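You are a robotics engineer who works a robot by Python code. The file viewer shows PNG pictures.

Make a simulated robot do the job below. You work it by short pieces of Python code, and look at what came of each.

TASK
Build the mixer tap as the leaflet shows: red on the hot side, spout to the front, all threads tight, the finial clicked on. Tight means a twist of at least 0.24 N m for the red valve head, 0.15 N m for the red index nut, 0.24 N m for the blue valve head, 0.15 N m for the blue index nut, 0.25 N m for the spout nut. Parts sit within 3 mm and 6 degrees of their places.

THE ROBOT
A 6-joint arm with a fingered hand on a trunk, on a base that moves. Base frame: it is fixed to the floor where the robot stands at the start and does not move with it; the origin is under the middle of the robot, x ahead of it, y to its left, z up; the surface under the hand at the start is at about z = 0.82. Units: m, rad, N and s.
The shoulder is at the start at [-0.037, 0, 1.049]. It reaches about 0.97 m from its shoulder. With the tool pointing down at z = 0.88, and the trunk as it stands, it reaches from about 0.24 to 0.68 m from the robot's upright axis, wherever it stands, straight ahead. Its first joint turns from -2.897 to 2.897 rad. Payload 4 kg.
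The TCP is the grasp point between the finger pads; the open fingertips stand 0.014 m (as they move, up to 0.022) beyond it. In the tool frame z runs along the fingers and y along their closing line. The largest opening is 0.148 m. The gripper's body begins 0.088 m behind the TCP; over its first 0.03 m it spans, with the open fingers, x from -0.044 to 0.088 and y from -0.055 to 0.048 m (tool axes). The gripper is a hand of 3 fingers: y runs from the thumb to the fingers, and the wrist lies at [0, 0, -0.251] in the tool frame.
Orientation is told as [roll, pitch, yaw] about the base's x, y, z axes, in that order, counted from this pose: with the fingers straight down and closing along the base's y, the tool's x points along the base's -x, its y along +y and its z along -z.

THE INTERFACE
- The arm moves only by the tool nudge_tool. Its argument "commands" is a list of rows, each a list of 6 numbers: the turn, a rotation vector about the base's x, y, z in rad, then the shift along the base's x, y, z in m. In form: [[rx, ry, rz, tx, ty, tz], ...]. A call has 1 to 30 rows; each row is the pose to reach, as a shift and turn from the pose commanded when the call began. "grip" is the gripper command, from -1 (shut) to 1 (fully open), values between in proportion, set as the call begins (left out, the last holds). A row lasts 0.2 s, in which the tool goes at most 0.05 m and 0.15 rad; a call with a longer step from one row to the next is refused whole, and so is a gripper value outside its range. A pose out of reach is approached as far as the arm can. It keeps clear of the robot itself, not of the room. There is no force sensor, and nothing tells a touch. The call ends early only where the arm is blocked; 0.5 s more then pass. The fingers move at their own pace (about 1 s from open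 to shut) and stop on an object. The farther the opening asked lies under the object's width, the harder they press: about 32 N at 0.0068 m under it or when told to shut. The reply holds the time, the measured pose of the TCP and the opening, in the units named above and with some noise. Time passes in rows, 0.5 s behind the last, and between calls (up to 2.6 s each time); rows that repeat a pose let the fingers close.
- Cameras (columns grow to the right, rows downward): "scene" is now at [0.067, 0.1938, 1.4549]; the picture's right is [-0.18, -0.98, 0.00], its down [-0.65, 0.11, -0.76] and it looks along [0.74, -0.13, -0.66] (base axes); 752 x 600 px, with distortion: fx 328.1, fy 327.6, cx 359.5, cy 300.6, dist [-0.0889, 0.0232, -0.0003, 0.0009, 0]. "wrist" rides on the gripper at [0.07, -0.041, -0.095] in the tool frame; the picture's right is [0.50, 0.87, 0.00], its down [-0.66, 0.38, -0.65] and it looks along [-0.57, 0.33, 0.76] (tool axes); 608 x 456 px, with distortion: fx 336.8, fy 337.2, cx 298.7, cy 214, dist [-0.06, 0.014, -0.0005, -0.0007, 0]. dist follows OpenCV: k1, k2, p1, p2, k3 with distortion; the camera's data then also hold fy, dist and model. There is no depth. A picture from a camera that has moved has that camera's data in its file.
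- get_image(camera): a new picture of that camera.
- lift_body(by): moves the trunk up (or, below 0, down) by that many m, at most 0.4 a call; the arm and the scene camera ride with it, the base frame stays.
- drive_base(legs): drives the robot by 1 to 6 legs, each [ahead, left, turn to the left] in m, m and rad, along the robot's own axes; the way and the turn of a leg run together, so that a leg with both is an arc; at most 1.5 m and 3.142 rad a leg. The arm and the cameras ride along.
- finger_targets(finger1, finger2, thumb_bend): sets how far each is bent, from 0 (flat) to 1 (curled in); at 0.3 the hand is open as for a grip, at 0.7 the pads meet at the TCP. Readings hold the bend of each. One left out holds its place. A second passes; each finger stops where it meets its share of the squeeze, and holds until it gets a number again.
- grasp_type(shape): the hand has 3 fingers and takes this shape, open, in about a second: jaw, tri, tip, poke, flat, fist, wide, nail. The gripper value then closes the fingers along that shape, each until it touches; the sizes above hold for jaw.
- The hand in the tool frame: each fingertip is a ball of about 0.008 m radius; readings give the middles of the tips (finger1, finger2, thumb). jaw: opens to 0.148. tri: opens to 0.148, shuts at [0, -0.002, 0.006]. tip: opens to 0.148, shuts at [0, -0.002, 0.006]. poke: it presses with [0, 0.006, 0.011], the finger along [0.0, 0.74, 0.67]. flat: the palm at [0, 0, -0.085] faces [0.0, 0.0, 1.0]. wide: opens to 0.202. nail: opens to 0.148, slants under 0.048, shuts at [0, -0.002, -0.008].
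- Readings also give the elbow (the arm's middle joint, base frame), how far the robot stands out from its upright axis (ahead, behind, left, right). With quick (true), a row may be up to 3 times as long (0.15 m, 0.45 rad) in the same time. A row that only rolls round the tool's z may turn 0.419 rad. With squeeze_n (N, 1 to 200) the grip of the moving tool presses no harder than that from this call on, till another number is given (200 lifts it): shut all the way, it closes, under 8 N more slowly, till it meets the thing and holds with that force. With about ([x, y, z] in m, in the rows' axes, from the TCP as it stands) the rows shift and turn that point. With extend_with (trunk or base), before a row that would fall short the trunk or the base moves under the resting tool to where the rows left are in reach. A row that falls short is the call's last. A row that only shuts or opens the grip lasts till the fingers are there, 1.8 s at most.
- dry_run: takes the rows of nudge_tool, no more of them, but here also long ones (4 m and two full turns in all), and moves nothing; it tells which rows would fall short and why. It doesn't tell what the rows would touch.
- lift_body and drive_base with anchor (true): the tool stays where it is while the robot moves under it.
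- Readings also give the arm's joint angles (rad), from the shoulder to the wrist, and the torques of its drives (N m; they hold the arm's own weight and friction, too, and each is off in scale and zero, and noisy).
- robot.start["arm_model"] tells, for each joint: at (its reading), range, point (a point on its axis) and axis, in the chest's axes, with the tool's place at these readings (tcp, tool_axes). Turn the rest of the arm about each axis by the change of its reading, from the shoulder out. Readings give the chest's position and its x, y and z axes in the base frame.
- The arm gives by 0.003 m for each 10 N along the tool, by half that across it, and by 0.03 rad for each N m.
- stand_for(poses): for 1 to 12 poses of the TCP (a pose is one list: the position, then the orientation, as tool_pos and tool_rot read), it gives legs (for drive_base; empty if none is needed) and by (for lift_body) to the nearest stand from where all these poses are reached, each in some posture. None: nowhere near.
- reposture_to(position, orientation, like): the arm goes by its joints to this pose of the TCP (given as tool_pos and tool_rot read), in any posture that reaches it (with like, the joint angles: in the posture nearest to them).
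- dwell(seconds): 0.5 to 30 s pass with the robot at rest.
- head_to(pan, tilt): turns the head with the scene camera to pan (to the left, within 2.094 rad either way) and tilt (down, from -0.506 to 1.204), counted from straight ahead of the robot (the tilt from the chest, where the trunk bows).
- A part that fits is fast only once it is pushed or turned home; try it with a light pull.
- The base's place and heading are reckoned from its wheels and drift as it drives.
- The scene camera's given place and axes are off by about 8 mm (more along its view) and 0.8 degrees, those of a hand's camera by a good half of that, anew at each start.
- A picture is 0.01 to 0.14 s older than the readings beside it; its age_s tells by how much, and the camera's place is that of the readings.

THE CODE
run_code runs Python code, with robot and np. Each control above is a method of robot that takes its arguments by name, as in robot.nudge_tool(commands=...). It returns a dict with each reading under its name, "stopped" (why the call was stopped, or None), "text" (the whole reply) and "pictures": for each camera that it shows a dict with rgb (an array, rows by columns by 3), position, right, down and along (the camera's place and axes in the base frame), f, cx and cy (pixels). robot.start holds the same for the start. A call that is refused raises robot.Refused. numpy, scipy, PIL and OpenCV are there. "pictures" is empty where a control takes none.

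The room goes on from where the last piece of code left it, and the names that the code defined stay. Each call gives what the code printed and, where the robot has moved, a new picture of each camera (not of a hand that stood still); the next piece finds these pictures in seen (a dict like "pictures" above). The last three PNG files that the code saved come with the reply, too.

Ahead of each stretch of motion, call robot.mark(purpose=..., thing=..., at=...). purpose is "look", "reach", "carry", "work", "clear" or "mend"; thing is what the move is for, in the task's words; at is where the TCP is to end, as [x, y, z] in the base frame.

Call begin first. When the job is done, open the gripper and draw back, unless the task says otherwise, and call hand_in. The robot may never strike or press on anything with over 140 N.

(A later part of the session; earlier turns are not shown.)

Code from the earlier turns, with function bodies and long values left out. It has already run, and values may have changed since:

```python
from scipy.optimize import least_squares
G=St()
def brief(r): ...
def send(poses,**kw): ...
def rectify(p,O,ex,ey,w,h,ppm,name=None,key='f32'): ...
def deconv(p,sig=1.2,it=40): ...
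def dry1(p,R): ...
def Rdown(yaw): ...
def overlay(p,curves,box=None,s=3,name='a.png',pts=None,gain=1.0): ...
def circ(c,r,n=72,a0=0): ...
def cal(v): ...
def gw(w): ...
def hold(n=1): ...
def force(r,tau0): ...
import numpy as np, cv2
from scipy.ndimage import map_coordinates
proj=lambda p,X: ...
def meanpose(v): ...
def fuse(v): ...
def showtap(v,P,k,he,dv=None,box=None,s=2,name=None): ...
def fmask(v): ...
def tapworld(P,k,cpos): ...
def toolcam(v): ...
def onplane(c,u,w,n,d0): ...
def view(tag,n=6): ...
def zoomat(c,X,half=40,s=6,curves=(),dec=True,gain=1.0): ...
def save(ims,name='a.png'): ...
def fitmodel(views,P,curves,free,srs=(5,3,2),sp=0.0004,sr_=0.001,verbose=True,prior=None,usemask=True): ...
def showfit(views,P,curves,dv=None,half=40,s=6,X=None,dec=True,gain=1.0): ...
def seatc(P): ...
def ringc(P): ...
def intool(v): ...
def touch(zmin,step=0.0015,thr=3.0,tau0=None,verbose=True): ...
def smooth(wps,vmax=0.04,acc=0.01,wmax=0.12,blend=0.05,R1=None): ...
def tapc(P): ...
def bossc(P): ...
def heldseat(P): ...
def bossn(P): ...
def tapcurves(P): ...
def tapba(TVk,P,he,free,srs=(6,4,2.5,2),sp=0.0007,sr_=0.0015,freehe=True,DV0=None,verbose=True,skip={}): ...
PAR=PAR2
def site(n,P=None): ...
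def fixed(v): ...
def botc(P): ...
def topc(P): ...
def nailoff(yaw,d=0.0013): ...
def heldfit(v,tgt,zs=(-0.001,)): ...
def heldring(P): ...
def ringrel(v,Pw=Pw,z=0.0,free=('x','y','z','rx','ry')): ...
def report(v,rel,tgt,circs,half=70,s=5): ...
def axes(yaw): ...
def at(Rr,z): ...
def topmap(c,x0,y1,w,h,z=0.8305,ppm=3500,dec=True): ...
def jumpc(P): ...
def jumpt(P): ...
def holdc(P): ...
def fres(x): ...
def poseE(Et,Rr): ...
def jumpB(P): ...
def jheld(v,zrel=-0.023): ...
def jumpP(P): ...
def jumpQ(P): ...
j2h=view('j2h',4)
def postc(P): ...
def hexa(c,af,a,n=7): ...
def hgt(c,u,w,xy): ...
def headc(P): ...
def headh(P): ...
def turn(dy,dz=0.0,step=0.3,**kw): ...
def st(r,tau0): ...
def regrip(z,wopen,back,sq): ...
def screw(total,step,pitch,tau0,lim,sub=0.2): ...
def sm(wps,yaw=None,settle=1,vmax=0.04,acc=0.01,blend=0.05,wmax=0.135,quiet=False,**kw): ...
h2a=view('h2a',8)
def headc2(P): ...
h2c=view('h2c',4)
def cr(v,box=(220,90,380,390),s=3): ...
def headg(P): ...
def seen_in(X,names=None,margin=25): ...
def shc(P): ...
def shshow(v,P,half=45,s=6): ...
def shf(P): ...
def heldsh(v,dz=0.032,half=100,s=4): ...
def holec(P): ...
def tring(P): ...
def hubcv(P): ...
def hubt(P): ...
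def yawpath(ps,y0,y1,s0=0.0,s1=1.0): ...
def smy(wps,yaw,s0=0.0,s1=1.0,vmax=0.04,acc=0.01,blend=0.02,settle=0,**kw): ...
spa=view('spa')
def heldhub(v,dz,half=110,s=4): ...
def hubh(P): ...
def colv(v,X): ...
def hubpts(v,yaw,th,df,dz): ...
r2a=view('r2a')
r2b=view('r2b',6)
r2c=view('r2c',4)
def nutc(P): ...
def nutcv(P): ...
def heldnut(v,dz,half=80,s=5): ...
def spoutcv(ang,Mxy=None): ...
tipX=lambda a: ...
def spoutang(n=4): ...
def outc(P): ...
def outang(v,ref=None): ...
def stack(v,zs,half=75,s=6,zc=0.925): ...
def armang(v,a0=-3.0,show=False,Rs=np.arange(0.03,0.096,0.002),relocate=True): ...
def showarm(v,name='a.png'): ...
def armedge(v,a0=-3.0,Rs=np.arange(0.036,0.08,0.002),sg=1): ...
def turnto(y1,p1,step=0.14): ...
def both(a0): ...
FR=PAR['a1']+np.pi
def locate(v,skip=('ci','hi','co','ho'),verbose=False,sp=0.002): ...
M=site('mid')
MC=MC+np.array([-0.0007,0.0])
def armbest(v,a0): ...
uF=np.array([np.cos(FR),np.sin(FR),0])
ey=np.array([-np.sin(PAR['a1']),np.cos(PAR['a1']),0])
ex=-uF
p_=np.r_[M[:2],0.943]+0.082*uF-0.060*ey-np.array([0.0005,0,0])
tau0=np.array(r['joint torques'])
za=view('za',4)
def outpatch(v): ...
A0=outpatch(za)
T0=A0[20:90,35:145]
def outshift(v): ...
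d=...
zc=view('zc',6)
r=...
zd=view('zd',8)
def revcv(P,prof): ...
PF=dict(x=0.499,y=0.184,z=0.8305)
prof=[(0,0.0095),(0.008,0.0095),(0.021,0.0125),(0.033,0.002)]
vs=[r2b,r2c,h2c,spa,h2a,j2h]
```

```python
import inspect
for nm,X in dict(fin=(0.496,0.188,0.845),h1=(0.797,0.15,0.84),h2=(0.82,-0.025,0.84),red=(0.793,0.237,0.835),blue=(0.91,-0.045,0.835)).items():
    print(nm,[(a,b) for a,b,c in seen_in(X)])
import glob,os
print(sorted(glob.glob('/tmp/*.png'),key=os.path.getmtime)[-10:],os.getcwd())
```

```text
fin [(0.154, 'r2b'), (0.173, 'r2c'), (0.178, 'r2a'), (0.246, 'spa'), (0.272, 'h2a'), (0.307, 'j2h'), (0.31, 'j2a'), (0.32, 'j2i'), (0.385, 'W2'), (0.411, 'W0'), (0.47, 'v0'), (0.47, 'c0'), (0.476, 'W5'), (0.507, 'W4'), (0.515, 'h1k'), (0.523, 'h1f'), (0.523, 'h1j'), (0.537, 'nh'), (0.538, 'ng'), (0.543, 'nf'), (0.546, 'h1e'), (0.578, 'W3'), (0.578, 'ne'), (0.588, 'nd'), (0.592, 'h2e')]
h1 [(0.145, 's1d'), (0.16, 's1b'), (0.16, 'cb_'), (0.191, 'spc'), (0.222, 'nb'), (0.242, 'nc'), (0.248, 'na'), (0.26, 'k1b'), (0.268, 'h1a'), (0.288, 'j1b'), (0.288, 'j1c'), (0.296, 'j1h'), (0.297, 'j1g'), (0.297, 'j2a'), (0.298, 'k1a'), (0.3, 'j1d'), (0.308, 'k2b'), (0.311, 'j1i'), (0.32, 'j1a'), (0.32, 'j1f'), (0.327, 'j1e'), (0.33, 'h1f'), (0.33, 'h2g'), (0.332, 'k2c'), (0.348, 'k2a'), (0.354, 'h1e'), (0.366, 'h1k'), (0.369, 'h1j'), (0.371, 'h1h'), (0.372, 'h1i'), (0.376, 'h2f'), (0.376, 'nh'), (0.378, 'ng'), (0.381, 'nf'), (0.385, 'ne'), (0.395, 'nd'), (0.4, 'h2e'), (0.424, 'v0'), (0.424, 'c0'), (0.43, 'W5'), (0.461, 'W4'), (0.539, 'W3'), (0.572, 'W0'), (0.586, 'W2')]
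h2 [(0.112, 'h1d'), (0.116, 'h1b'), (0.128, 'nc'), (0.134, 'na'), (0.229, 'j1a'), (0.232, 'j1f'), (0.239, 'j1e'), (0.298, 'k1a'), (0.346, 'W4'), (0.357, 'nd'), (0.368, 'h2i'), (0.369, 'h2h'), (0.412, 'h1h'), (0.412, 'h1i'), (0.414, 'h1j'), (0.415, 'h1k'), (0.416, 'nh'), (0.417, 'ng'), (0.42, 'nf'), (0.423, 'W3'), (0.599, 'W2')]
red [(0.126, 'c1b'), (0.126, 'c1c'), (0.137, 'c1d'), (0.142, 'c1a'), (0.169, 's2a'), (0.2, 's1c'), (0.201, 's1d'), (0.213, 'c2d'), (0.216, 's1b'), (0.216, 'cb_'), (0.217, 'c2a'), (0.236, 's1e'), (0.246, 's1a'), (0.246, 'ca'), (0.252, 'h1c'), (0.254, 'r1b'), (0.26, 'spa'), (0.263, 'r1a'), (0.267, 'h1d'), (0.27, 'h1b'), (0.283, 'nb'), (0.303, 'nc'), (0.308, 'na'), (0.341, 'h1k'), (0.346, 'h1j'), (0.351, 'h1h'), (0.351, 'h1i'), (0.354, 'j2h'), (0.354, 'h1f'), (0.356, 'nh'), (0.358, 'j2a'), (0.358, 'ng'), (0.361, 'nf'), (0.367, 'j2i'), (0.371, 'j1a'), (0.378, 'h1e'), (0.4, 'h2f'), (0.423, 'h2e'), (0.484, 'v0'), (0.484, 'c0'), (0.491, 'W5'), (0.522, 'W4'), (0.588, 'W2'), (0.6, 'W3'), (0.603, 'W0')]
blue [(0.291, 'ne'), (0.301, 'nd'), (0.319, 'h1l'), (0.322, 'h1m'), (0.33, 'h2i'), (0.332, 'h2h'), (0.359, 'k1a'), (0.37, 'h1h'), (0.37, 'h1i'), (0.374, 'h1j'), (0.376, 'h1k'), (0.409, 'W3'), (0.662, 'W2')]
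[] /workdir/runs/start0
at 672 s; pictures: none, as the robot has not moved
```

```python
def zz(n,X,half=50,s=5,gain=1.2,curves=()):
    im=zoomat(cal(globals()[n]),X,half,s,curves,gain=gain)[0];cv2.putText(im,n,(5,18),0,0.6,(255,255,0),1);return im
save([zz(n,(0.496,0.188,0.845),50,4) for n in ['r2b','r2c','r2a','spa']],'a.png')
save([zz(n,(0.797,0.15,0.84),100,2.5) for n in ['s1d','s1b','spc','nb']],'b.png')
save([zz(n,(0.82,-0.025,0.84),120,2) for n in ['h1d','h1b','nc','na']],'c.png')
```

```text
at 672 s; pictures: a.png, b.png, c.png
```

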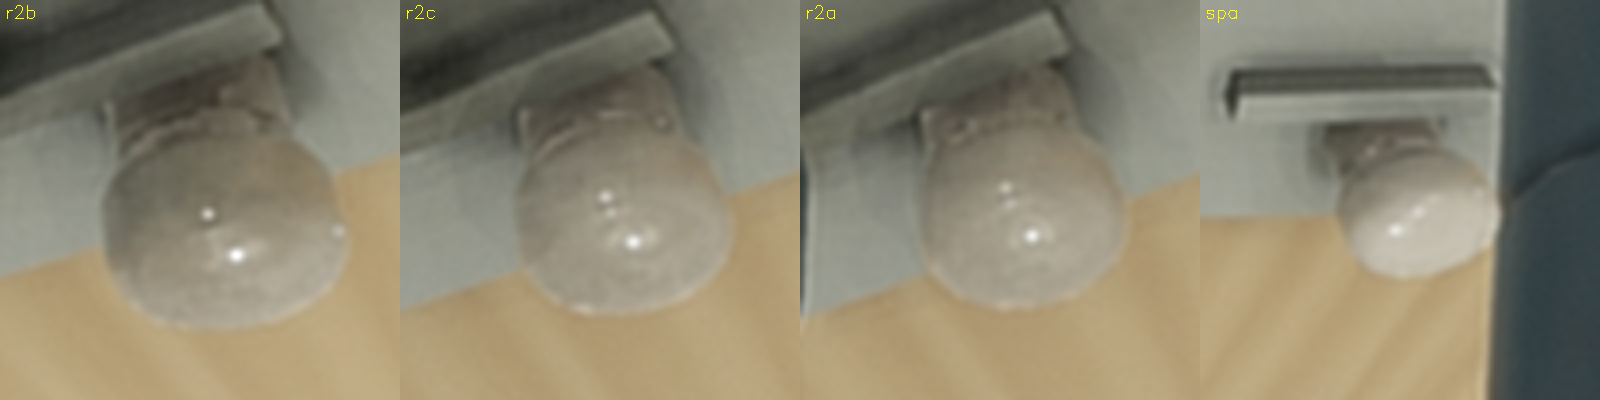

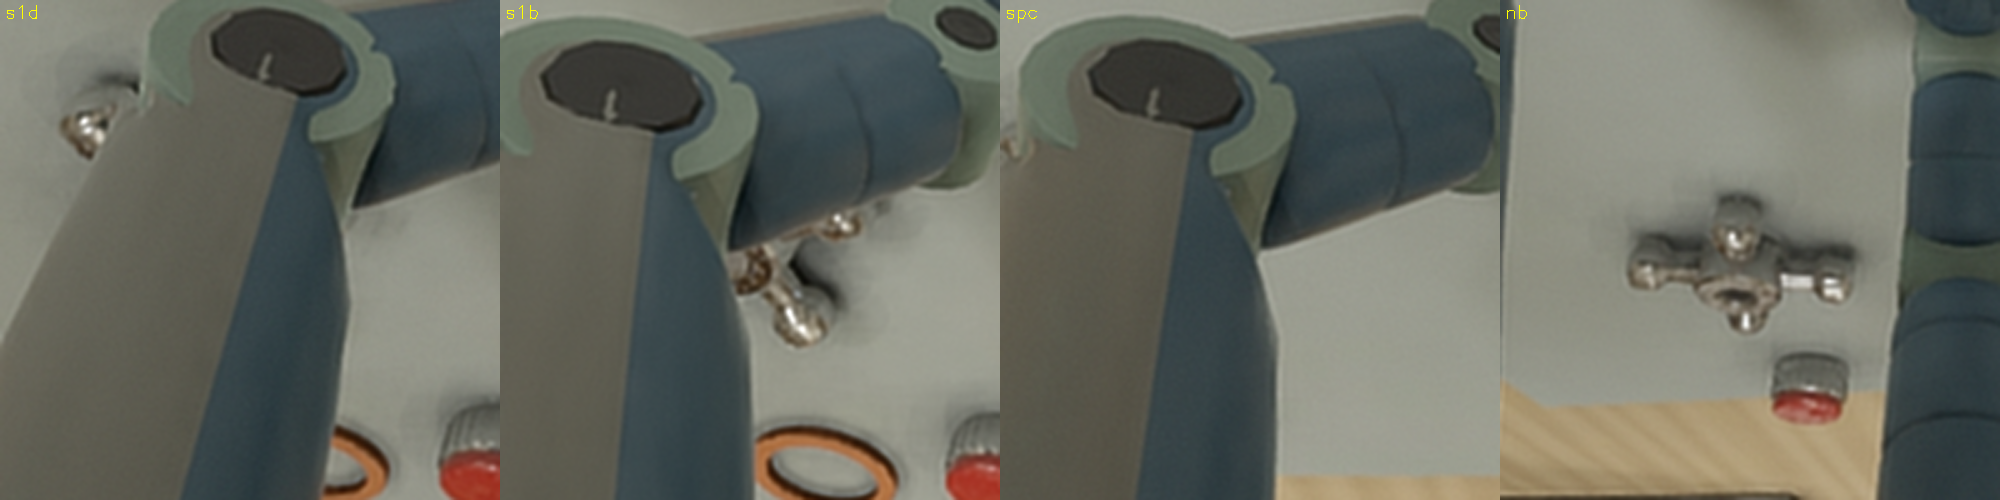

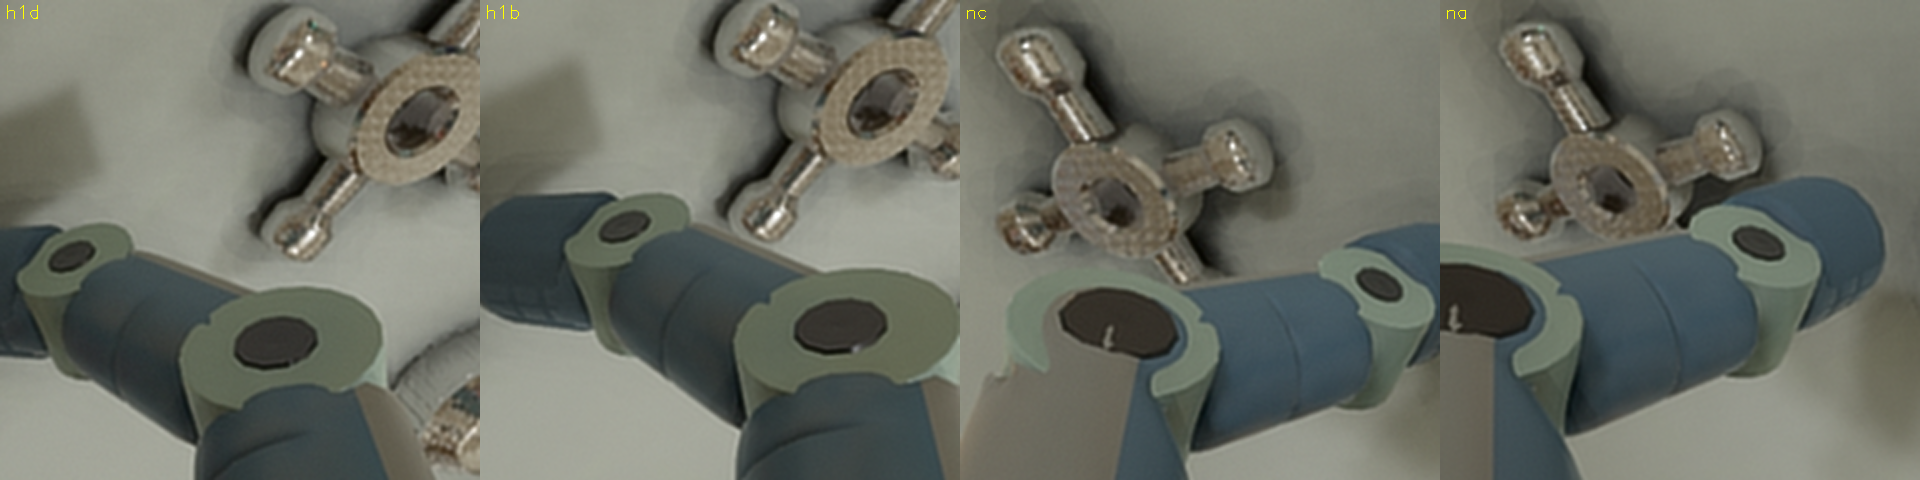

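```python
def ellsil(C,a,cz,o,n=72,grow=0.0):
    S=np.array([a+grow,a+grow,cz+grow]);oo=(o-C)/S;d=np.linalg.norm(oo);w=oo/d
    u=np.cross(w,[0,0,1.]);u/=np.linalg.norm(u);v=np.cross(w,u);t=np.linspace(0,2*np.pi,n,endpoint=False)
    X=w/d+np.sqrt(1-1/d**2)*(np.outer(np.cos(t),u)+np.outer(np.sin(t),v));return C+X*S,t
def edgepts(v,c,X,Xo,sr=4,mask=None):
    F=cv2.GaussianBlur(np.asarray(v['f32'],np.float32),(0,0),0.6);U=proj(c,X);N=proj(c,Xo)-U;N/=np.linalg.norm(N,axis=1)[:,None]
    t=np.arange(-sr,sr+0.01,0.2);out=[]
    for i in range(len(U)):
        Q=U[i]+np.outer(t,N[i])
        if Q.min()<2 or Q[:,0].max()>605 or Q[:,1].max()>453: continue
        if mask is not None and mask[Q[:,1].astype(int),Q[:,0].astype(int)].min()==0: continue
        s=np.array([map_coordinates(F[...,k],[Q[:,1],Q[:,0]],order=1) for k in range(3)]).T
        g=np.linalg.norm(s[6:]-s[:-6],axis=1);j=g.argmax()
        if g[j]>8 and 0<j<len(g)-1: out.append((i,Q[j+3],N[i],g[j]))
    return out
def fitball(vs,p0,free=(0,1,2,3,4),srs=(5,3,2),arc=(-20,200),verbose=True):
    p=np.array(p0,float);free=list(free)
    for sr in srs:
        obs=[]
        for v in vs:
            c=cal(v);X,t=ellsil(p[:3],p[3],p[4],c['position']);Xo,_=ellsil(p[:3],p[3],p[4],c['position'],grow=0.0005)
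            sel=((np.degrees(t)-arc[0])%360)<=(arc[1]-arc[0])
            e=[q for q in edgepts(v,c,X,Xo,sr,fmask(v)) if sel[q[0]]];obs.append((c,e))
        def f(x):
            q=p.copy();q[free]=x;res=[]
            for c,e in obs:
                U=proj(c,ellsil(q[:3],q[3],q[4],c['position'])[0]);res+=[(U[i]-Q)@N for i,Q,N,g in e]
            return np.array(res)
        s=least_squares(f,p[free],x_scale=0.001,loss='cauchy',f_scale=0.5);p[free]=s.x
    if verbose: print(np.round(p*1000,2),[len(e) for c,e in obs],np.median(np.abs(s.fun)).round(2))
    return p,obs
c=cal(r2b);X,t=ellsil(np.array([0.4955,0.188,0.85]),0.013,0.011,c['position']);print(np.c_[np.degrees(t),X[:,2]][::9])
print(np.degrees(FR),uF)
```

```text
[[  0.       0.8505]
 [ 45.       0.844 ]
 [ 90.       0.8413]
 [135.       0.844 ]
 [180.       0.8505]
 [225.       0.857 ]
 [270.       0.8596]
 [315.       0.857 ]]
186.61528324853435 [-0.9933 -0.1152  0.    ]
at 672 s; pictures: none, as the robot has not moved
```

```python
vs=[r2b,r2c,r2a,spa,h2a]
pf,obs=fitball(vs,[0.4955,0.188,0.85,0.013,0.011],arc=(150,390))
for v in vs: fitball([v],pf,free=(0,1),arc=(150,390))
ims=[]
for v in vs[:4]:
    c=cal(v);X,_=ellsil(pf[:3],pf[3],pf[4],c['position'])
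    ims.append(zoomat(c,pf[:3],45,5,[np.vstack([X,X[:1]]),circ([pf[0],pf[1],0.8305],0.0098),circ([pf[0],pf[1],0.8385],0.0098)],gain=1.2)[0])
save(ims,'a.png')
for v in vs: print(v['tag'],v['pt'],cal(v)['position'])
print(dry1([0.496,0.188,0.855],Rdown(-0.41)))
```

```text
[494.37 190.22 847.51  13.78   9.45] [37, 32, 34, 17, 34] 0.5
[494.39 190.87 847.51  13.78   9.45] [38] 0.39
[494.32 190.46 847.51  13.78   9.45] [33] 0.23
[494.46 189.82 847.51  13.78   9.45] [32] 0.39
[493.96 188.18 847.51  13.78   9.45] [32] 0.33
[495.01 189.54 847.51  13.78   9.45] [37] 0.25
r2b [0.506  0.1084 0.8347] [0.4796 0.0453 0.9292]
r2c [0.5075 0.1084 0.8601] [0.4811 0.0453 0.9545]
r2a [0.5067 0.1101 0.8685] [0.4803 0.0471 0.963 ]
spa [0.6487 0.0669 0.8954] [ 0.6574 -0.0006  0.99  ]
h2a [0.5192 0.0149 0.9245] [ 0.5634 -0.0374  1.0189]
every row is in reach
at 672 s; pictures: scene, wrist, a.png
```

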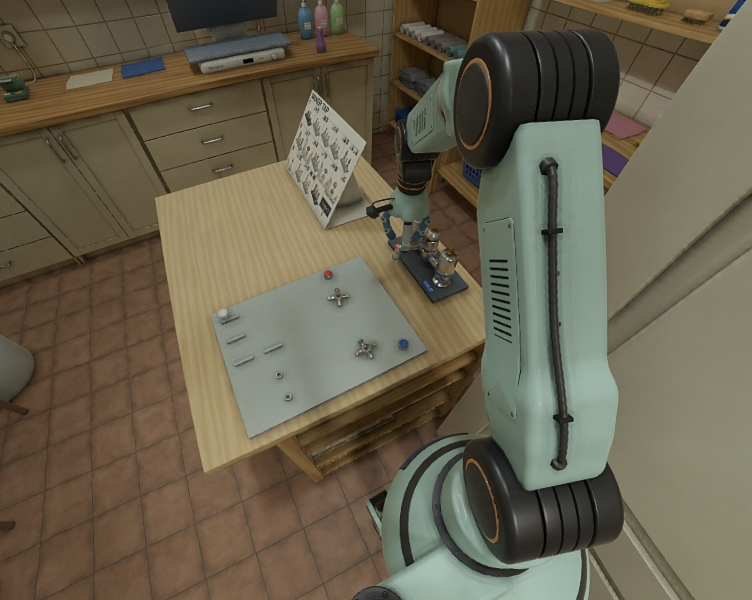

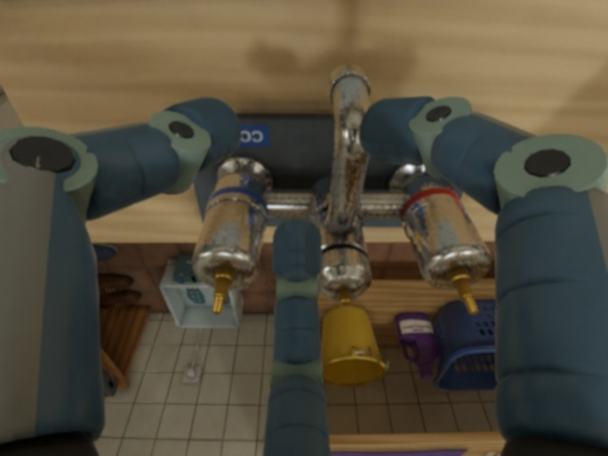

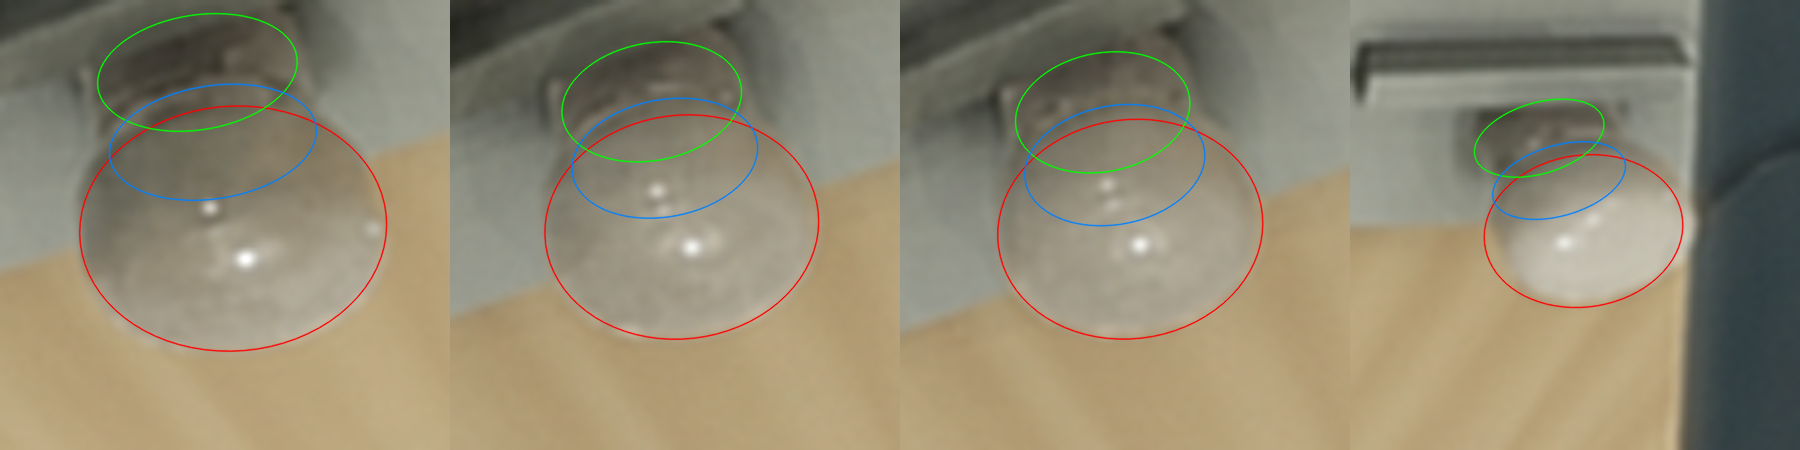

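```python
robot.mark(purpose='reach',thing='finial',at=[0.495,0.188,0.854])
r=sm([[0.93,0.15,0.998],[0.53,0.186,0.915],[0.4945,0.1885,0.89]],settle=1,blend=0.04)
fa=view('fa');print(fa['pt'])
c=cal(fa);X,_=ellsil(pf[:3],pf[3],pf[4],c['position'])
save([zoomat(c,pf[:3],70,6,[np.vstack([X,X[:1]]),circ([pf[0],pf[1],0.8305],0.0098)],gain=1.2)[0],zoomat(c,pf[:3],70,6,[],gain=1.2)[0]],'a.png')
```

```text
18 p [0.4952 0.1879 0.8898] rpy [-0.003  0.    -0.411] w 0.0468 q [-0.45  1.2   0.    0.72 -0.03  1.16  0.99] stop None t 675.5
[0.4951 0.1885 0.8904]
at 676 s; pictures: scene, wrist, a.png
```

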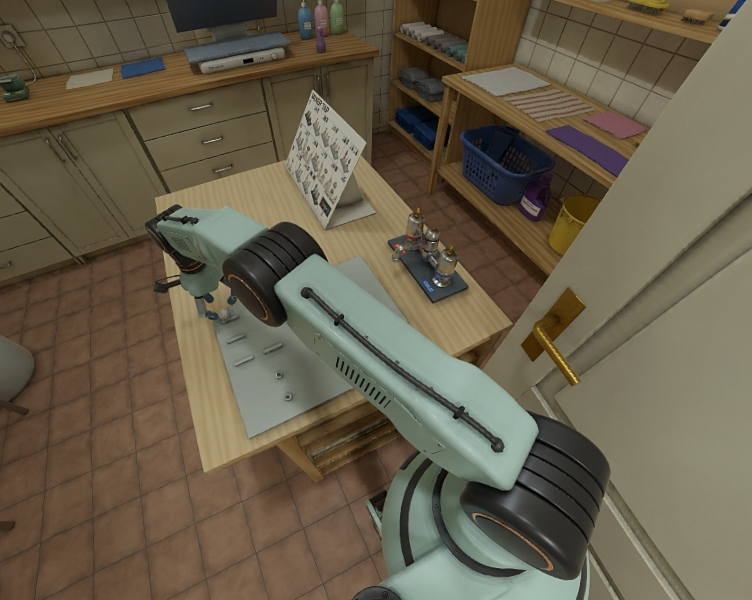

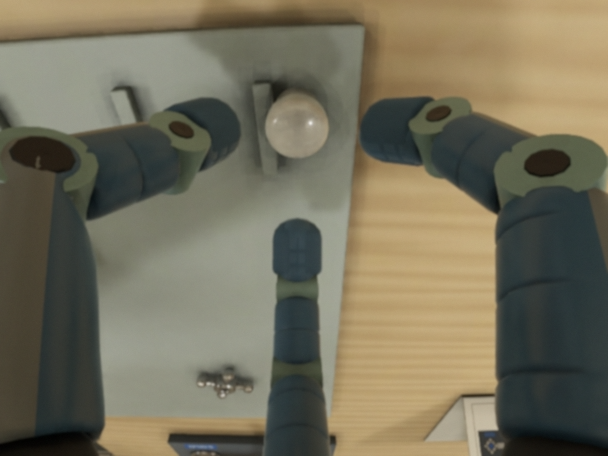

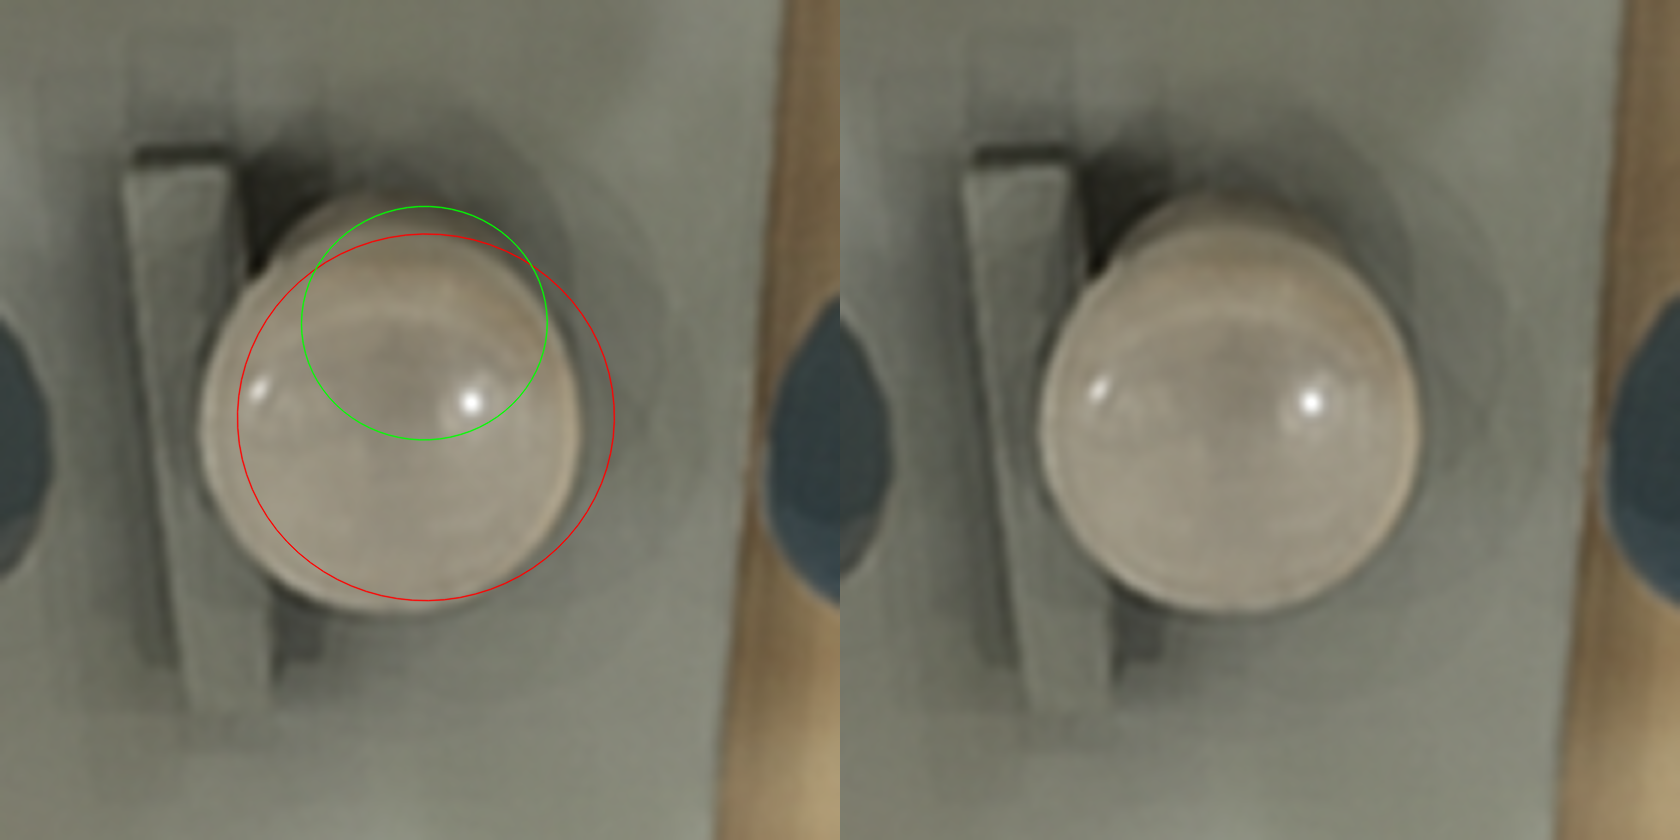

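```python
p1=pf.copy();p1[1]-=0.0025;p1[2]=0.8495;p1[3]=0.0135;p1[4]=0.011
pa,_=fitball([fa],p1,free=(0,1,3,4),srs=(6,4,2),arc=(0,359))
pb,_=fitball([fa,fa,fa,r2b,r2c,r2a,spa,h2a],pa,srs=(5,3,2),arc=(130,410))
for z in (0.848,0.85,0.852):
    q=pb.copy();q[2]=z;fitball([fa],q,free=(0,1,3,4),srs=(6,4,2),arc=(0,359))
ims=[]
for v in [fa,r2b,r2c,spa]:
    c=cal(v);X,_=ellsil(pb[:3],pb[3],pb[4],c['position'])
    ims.append(zoomat(c,pb[:3],45,5,[np.vstack([X,X[:1]]),circ([pb[0],pb[1],0.8305],0.0105),circ([pb[0],pb[1],0.8385],0.0105)],gain=1.2)[0])
save(ims,'a.png')
```

```text
[493.65 187.48 849.5   13.62  13.65] [71] 0.2
[494.63 187.57 848.63  13.93  10.23] [57, 57, 57, 34, 29, 30, 19, 37] 0.38
[494.39 187.55 848.    13.77  13.78] [72] 0.21
[493.41 187.44 850.    13.58  13.55] [72] 0.2
[492.43 187.36 852.    13.38  13.31] [72] 0.21
at 676 s; pictures: a.png
```

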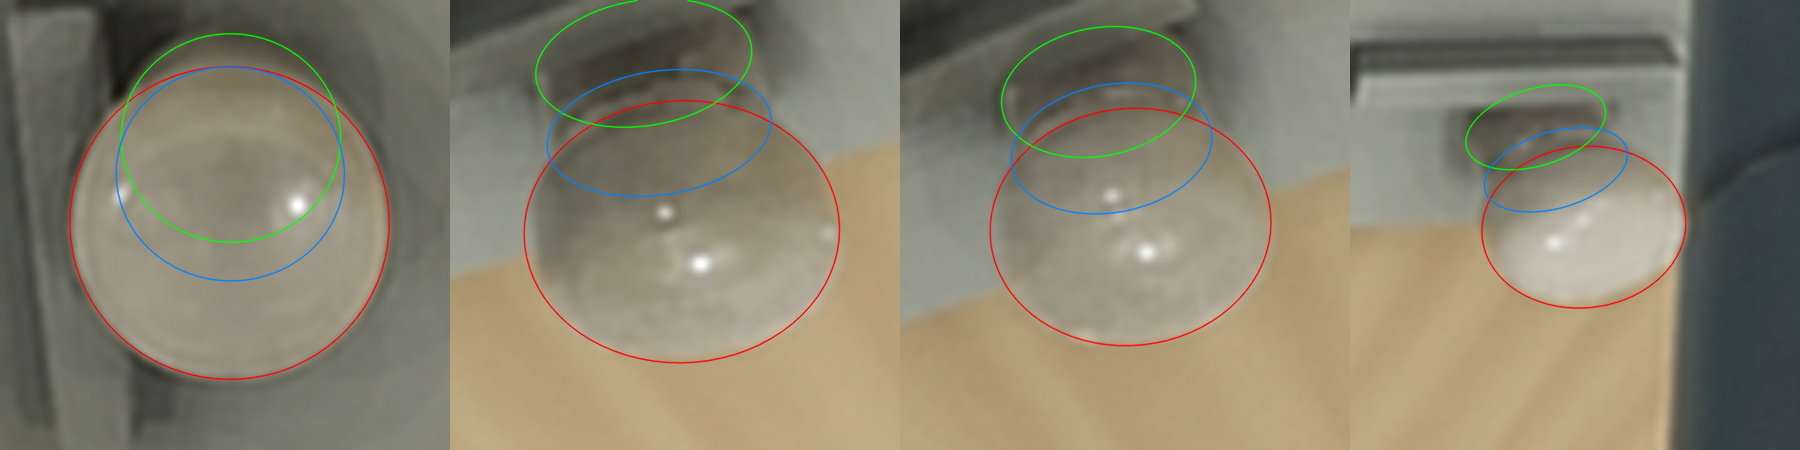

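```python
r=sm([[0.4937,0.1873,0.856]],settle=1,vmax=0.015,acc=0.008,grip=gw(0.036))
fb=view('fb');print(fb['pt'],r['fingertips'])
for z in (0.846,0.848,0.85):
    q=pb.copy();q[2]=z;q[3]=q[4]=0.0137;p,_=fitball([fb],q,free=(0,1,3,4),srs=(6,4,2),arc=(0,359))
c=cal(fb);X,_=ellsil(p[:3],p[3],p[4],c['position'])
save([zoomat(c,p[:3],90,5,[np.vstack([X,X[:1]]),circ([pb[0],pb[1],0.8305],0.0105),circ([pb[0],pb[1],0.8385],0.0105)],gain=1.2)[0],zoomat(c,p[:3],90,5,[],gain=1.2)[0]],'a.png')
```

```text
6 p [0.4939 0.1872 0.8561] rpy [-0.003  0.    -0.411] w 0.0357 q [-0.45  1.26  0.    0.7  -0.03  1.12  0.99] stop None t 676.8
[0.4939 0.1876 0.8564] [[0.022, 0.0127, 0.0062], [-0.0218, 0.0129, 0.0061], [-0.0002, -0.0254, 0.0063]]
[496.11 187.3  846.    14.25  12.96] [59] 0.22
[494.77 187.16 848.    13.97  12.74] [59] 0.22
[493.43 187.01 850.    13.7   12.51] [59] 0.21
at 677 s; pictures: scene, wrist, a.png
```

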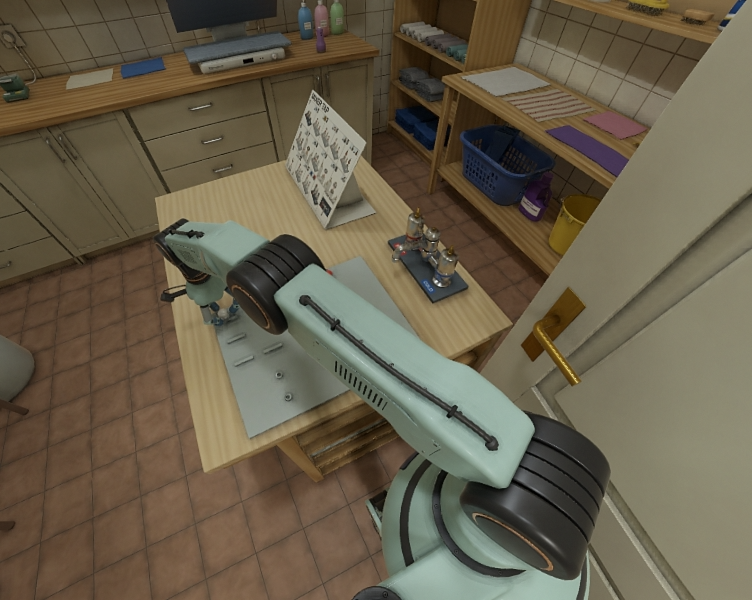

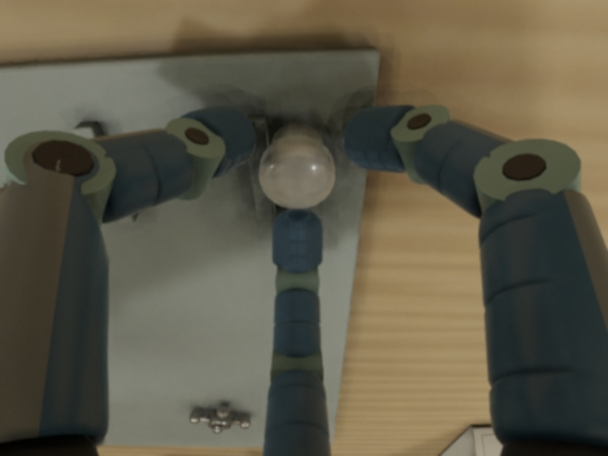

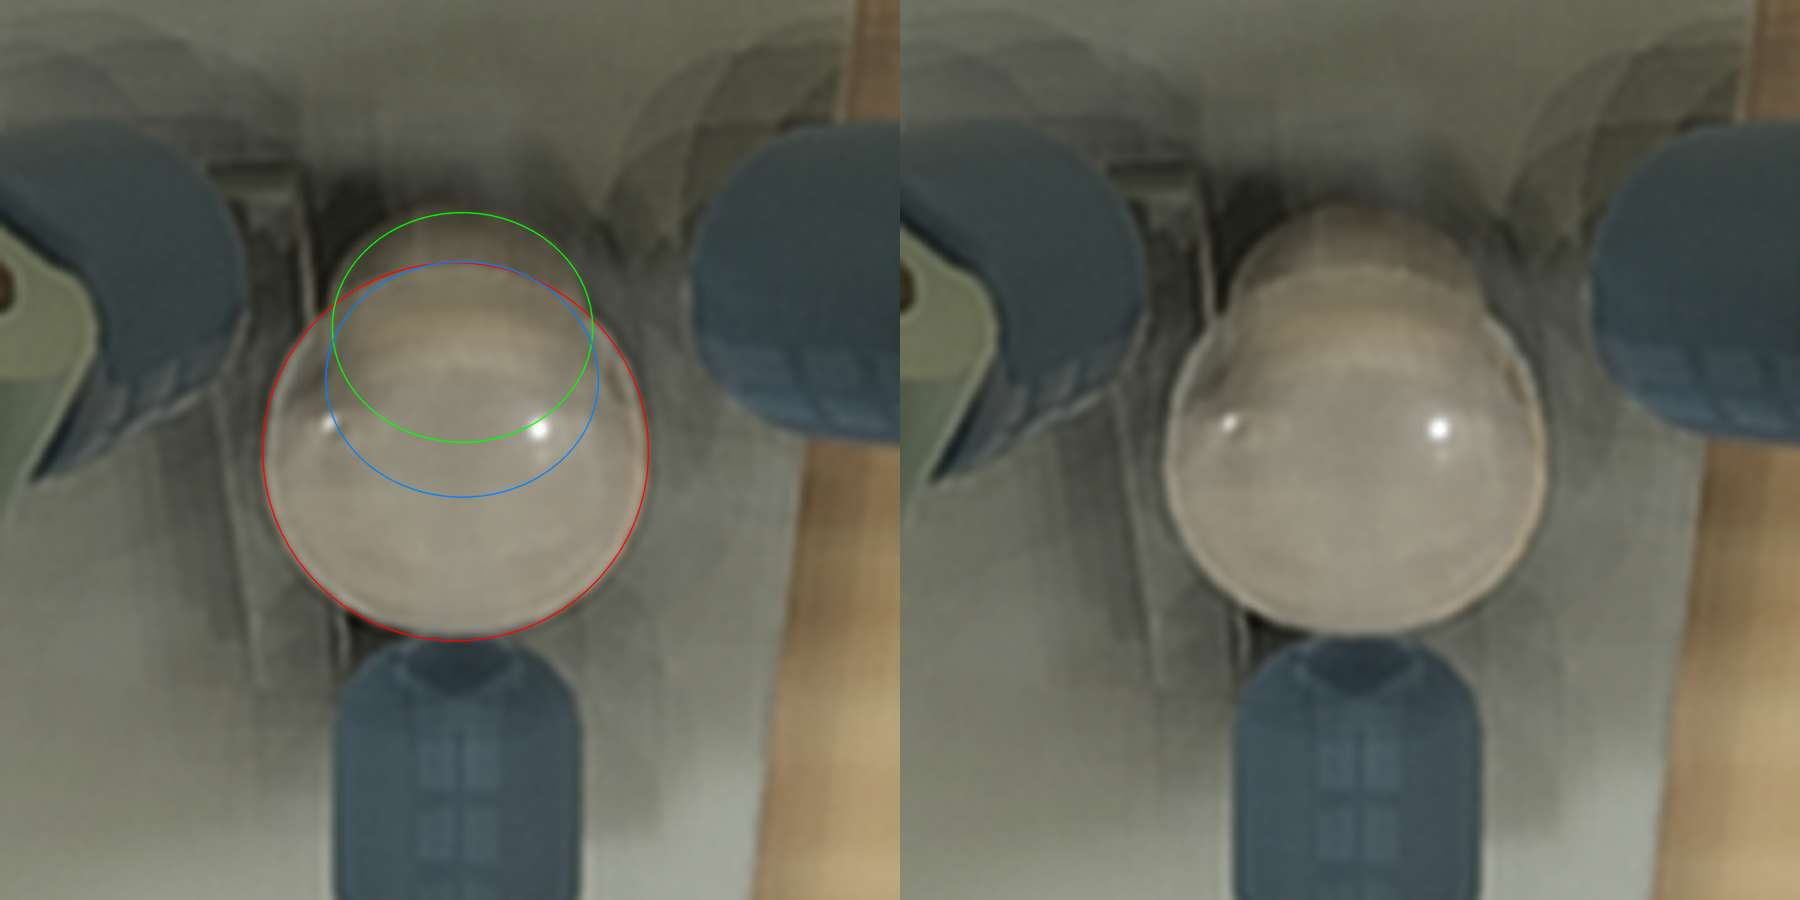

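```python
r=send([(np.array([0.4935,0.1870,0.8553]),G.R)]+[(np.array([0.4935,0.1870,0.8553]),G.R)]*2,grip=-1,squeeze_n=6);print(brief(r),r['fingertips'])
r=send(hold(2),grip=-1,squeeze_n=22);print(brief(r),r['fingertips'])
fc=view('fc')
q=pb.copy();q[2]=0.85;q[3]=q[4]=0.0135;p,_=fitball([fc],q,free=(0,1,3,4),srs=(6,4,2),arc=(0,359));print(fc['pt'])
c=cal(fc);X,_=ellsil(p[:3],p[3],p[4],c['position'])
save([zoomat(c,p[:3],90,5,[np.vstack([X,X[:1]]),circ([p[0],p[1],0.8305],0.0105),circ([p[0],p[1],0.8385],0.0105)],gain=1.2)[0],zoomat(c,p[:3],90,5,[],gain=1.2)[0]],'a.png')
```

```text
p [0.4937 0.1868 0.8551] rpy [-0.003  0.    -0.411] w 0.0225 q [-0.45  1.26  0.    0.7  -0.03  1.12  0.99] stop None t 678.3 [[0.0161, 0.0086, 0.0057], [-0.0169, 0.01, 0.0058], [-0.0005, -0.0174, 0.0045]]
p [0.4937 0.1868 0.8551] rpy [-0.003  0.    -0.411] w 0.0231 q [-0.45  1.26  0.    0.7  -0.03  1.12  0.99] stop None t 679.0 [[0.0146, 0.0086, 0.0043], [-0.016, 0.009, 0.0049], [0.0002, -0.0172, 0.0043]]
code216:4: RuntimeWarning: invalid value encountered in sqrt
  X=w/d+np.sqrt(1-1/d**2)*(np.outer(np.cos(t),u)+np.outer(np.sin(t),v));return C+X*S,t
[493.54 187.42 850.    13.77  12.15] [27] 0.14
[0.494  0.1868 0.8545]
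at 679 s; pictures: scene, wrist, a.png
```

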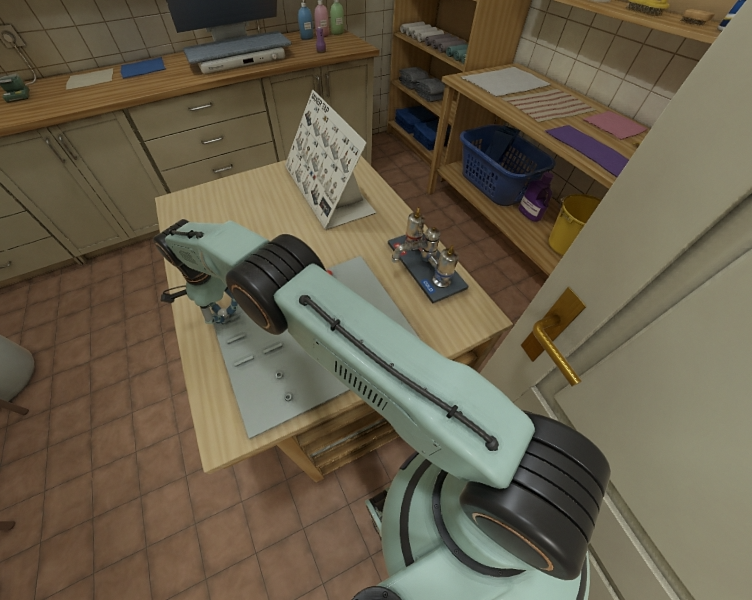

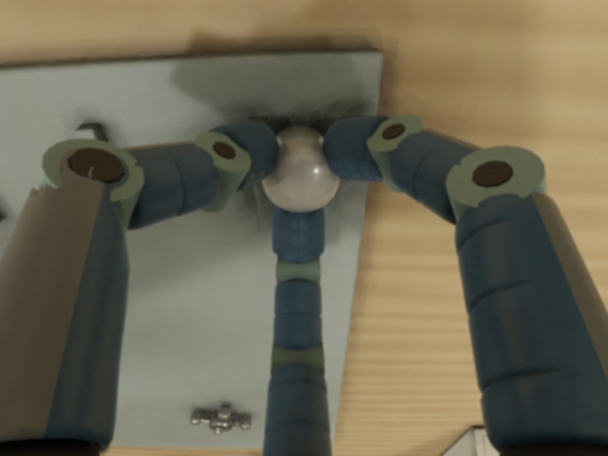

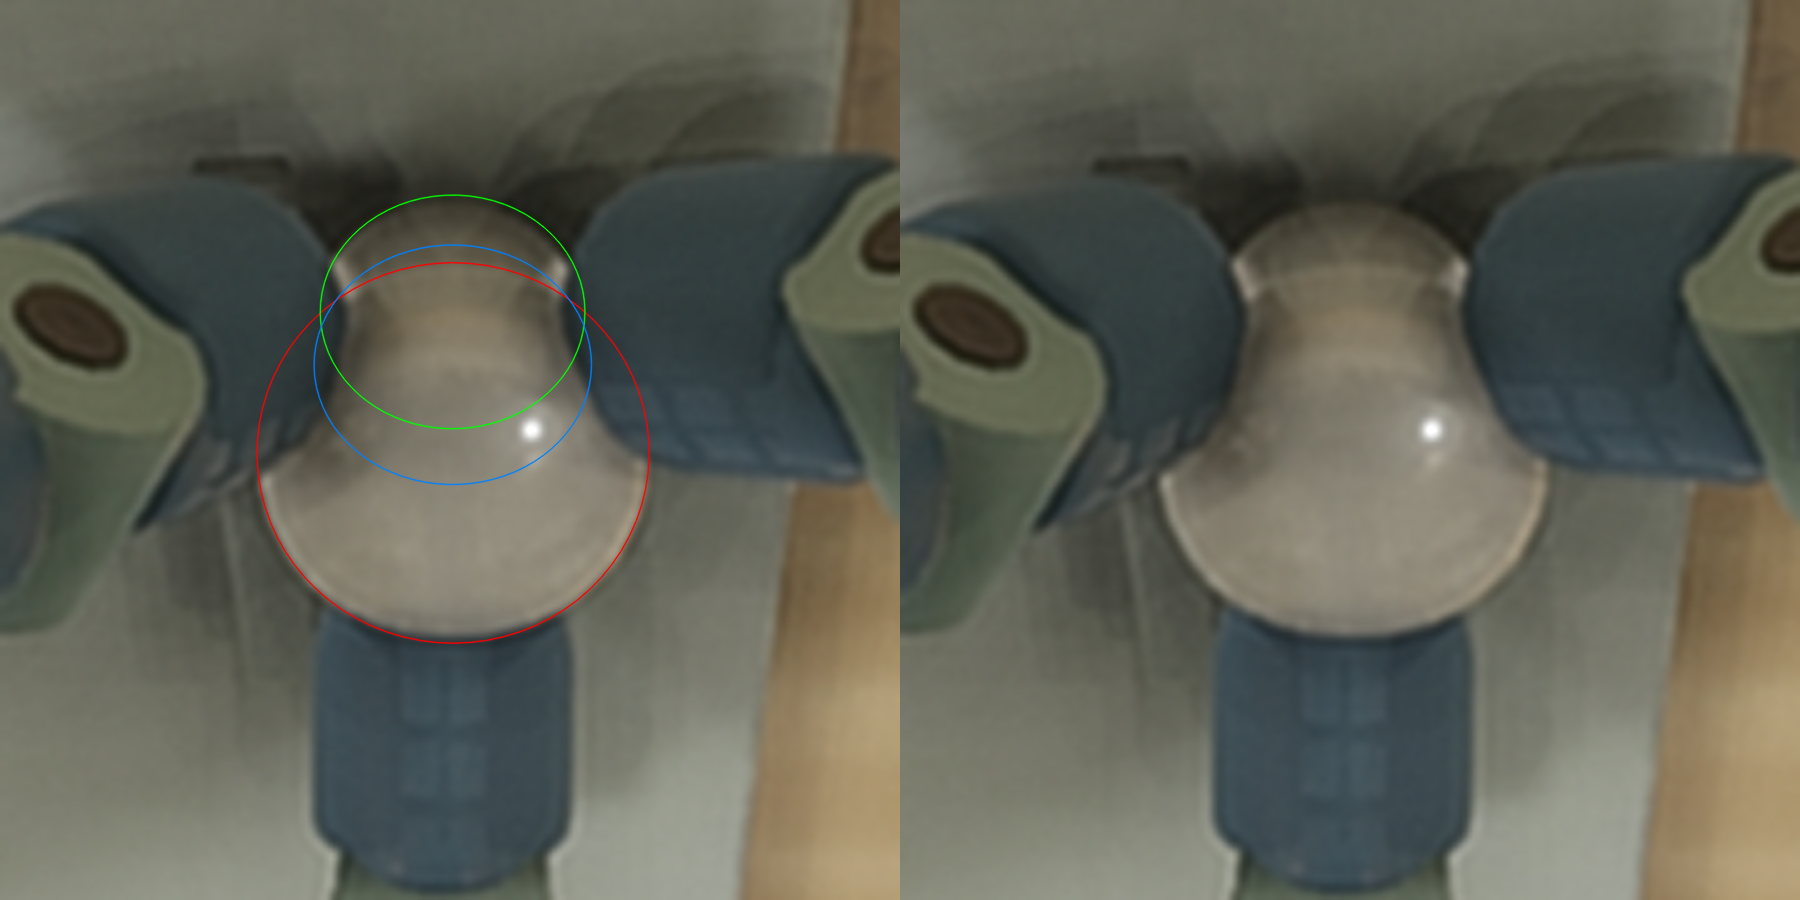

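```python
robot.mark(purpose='carry',thing='finial',at=[1.0827,0.1873,0.9835])
r=sm([[0.4935,0.187,0.885],[0.56,0.187,0.93],[0.95,0.188,1.015],[1.05,0.188,1.015],[1.0812,0.1878,1.003]],settle=1,blend=0.03)
fd=view('fd');print(locate(fd),fd['pt'],M,r['fingertips'])
c=cal(fixed(fd));Pt=fd['P']
q=np.r_[Pt[:2],Pt[2]-0.0045,0.0137,0.0125];p,_=fitball([fixed(fd)],q,free=(0,1),srs=(4,3,2),arc=(0,359))
X,_=ellsil(p[:3],p[3],p[4],c['position'])
cv=[np.vstack([X,X[:1]]),circ([p[0],p[1],Pt[2]-0.024],0.0105),circ([M[0],M[1],0.9695],0.00365),circ([M[0],M[1],0.94],0.019)]
save([zoomat(c,p[:3]-[0,0,0.02],90,5,cv,gain=1.2)[0],zoomat(c,p[:3]-[0,0,0.02],90,5,[],gain=1.2)[0]],'a.png')
```

```text
21 p [1.0824 0.1865 1.0021] rpy [-0.003  0.002 -0.411] w 0.0230 q [0.47 0.79 0.   1.23 0.04 1.07 0.04] stop None t 683.3
[1.0821 0.1869 1.0026] [1.0826 0.1875 1.0025] [1.0827 0.1873 0.9048] [[0.0146, 0.0086, 0.0043], [-0.016, 0.009, 0.0049], [0.0002, -0.0172, 0.0043]]
[1081.15  187.55  998.08   13.7    12.5 ] [15] 0.19
at 683 s; pictures: scene, wrist, a.png
```

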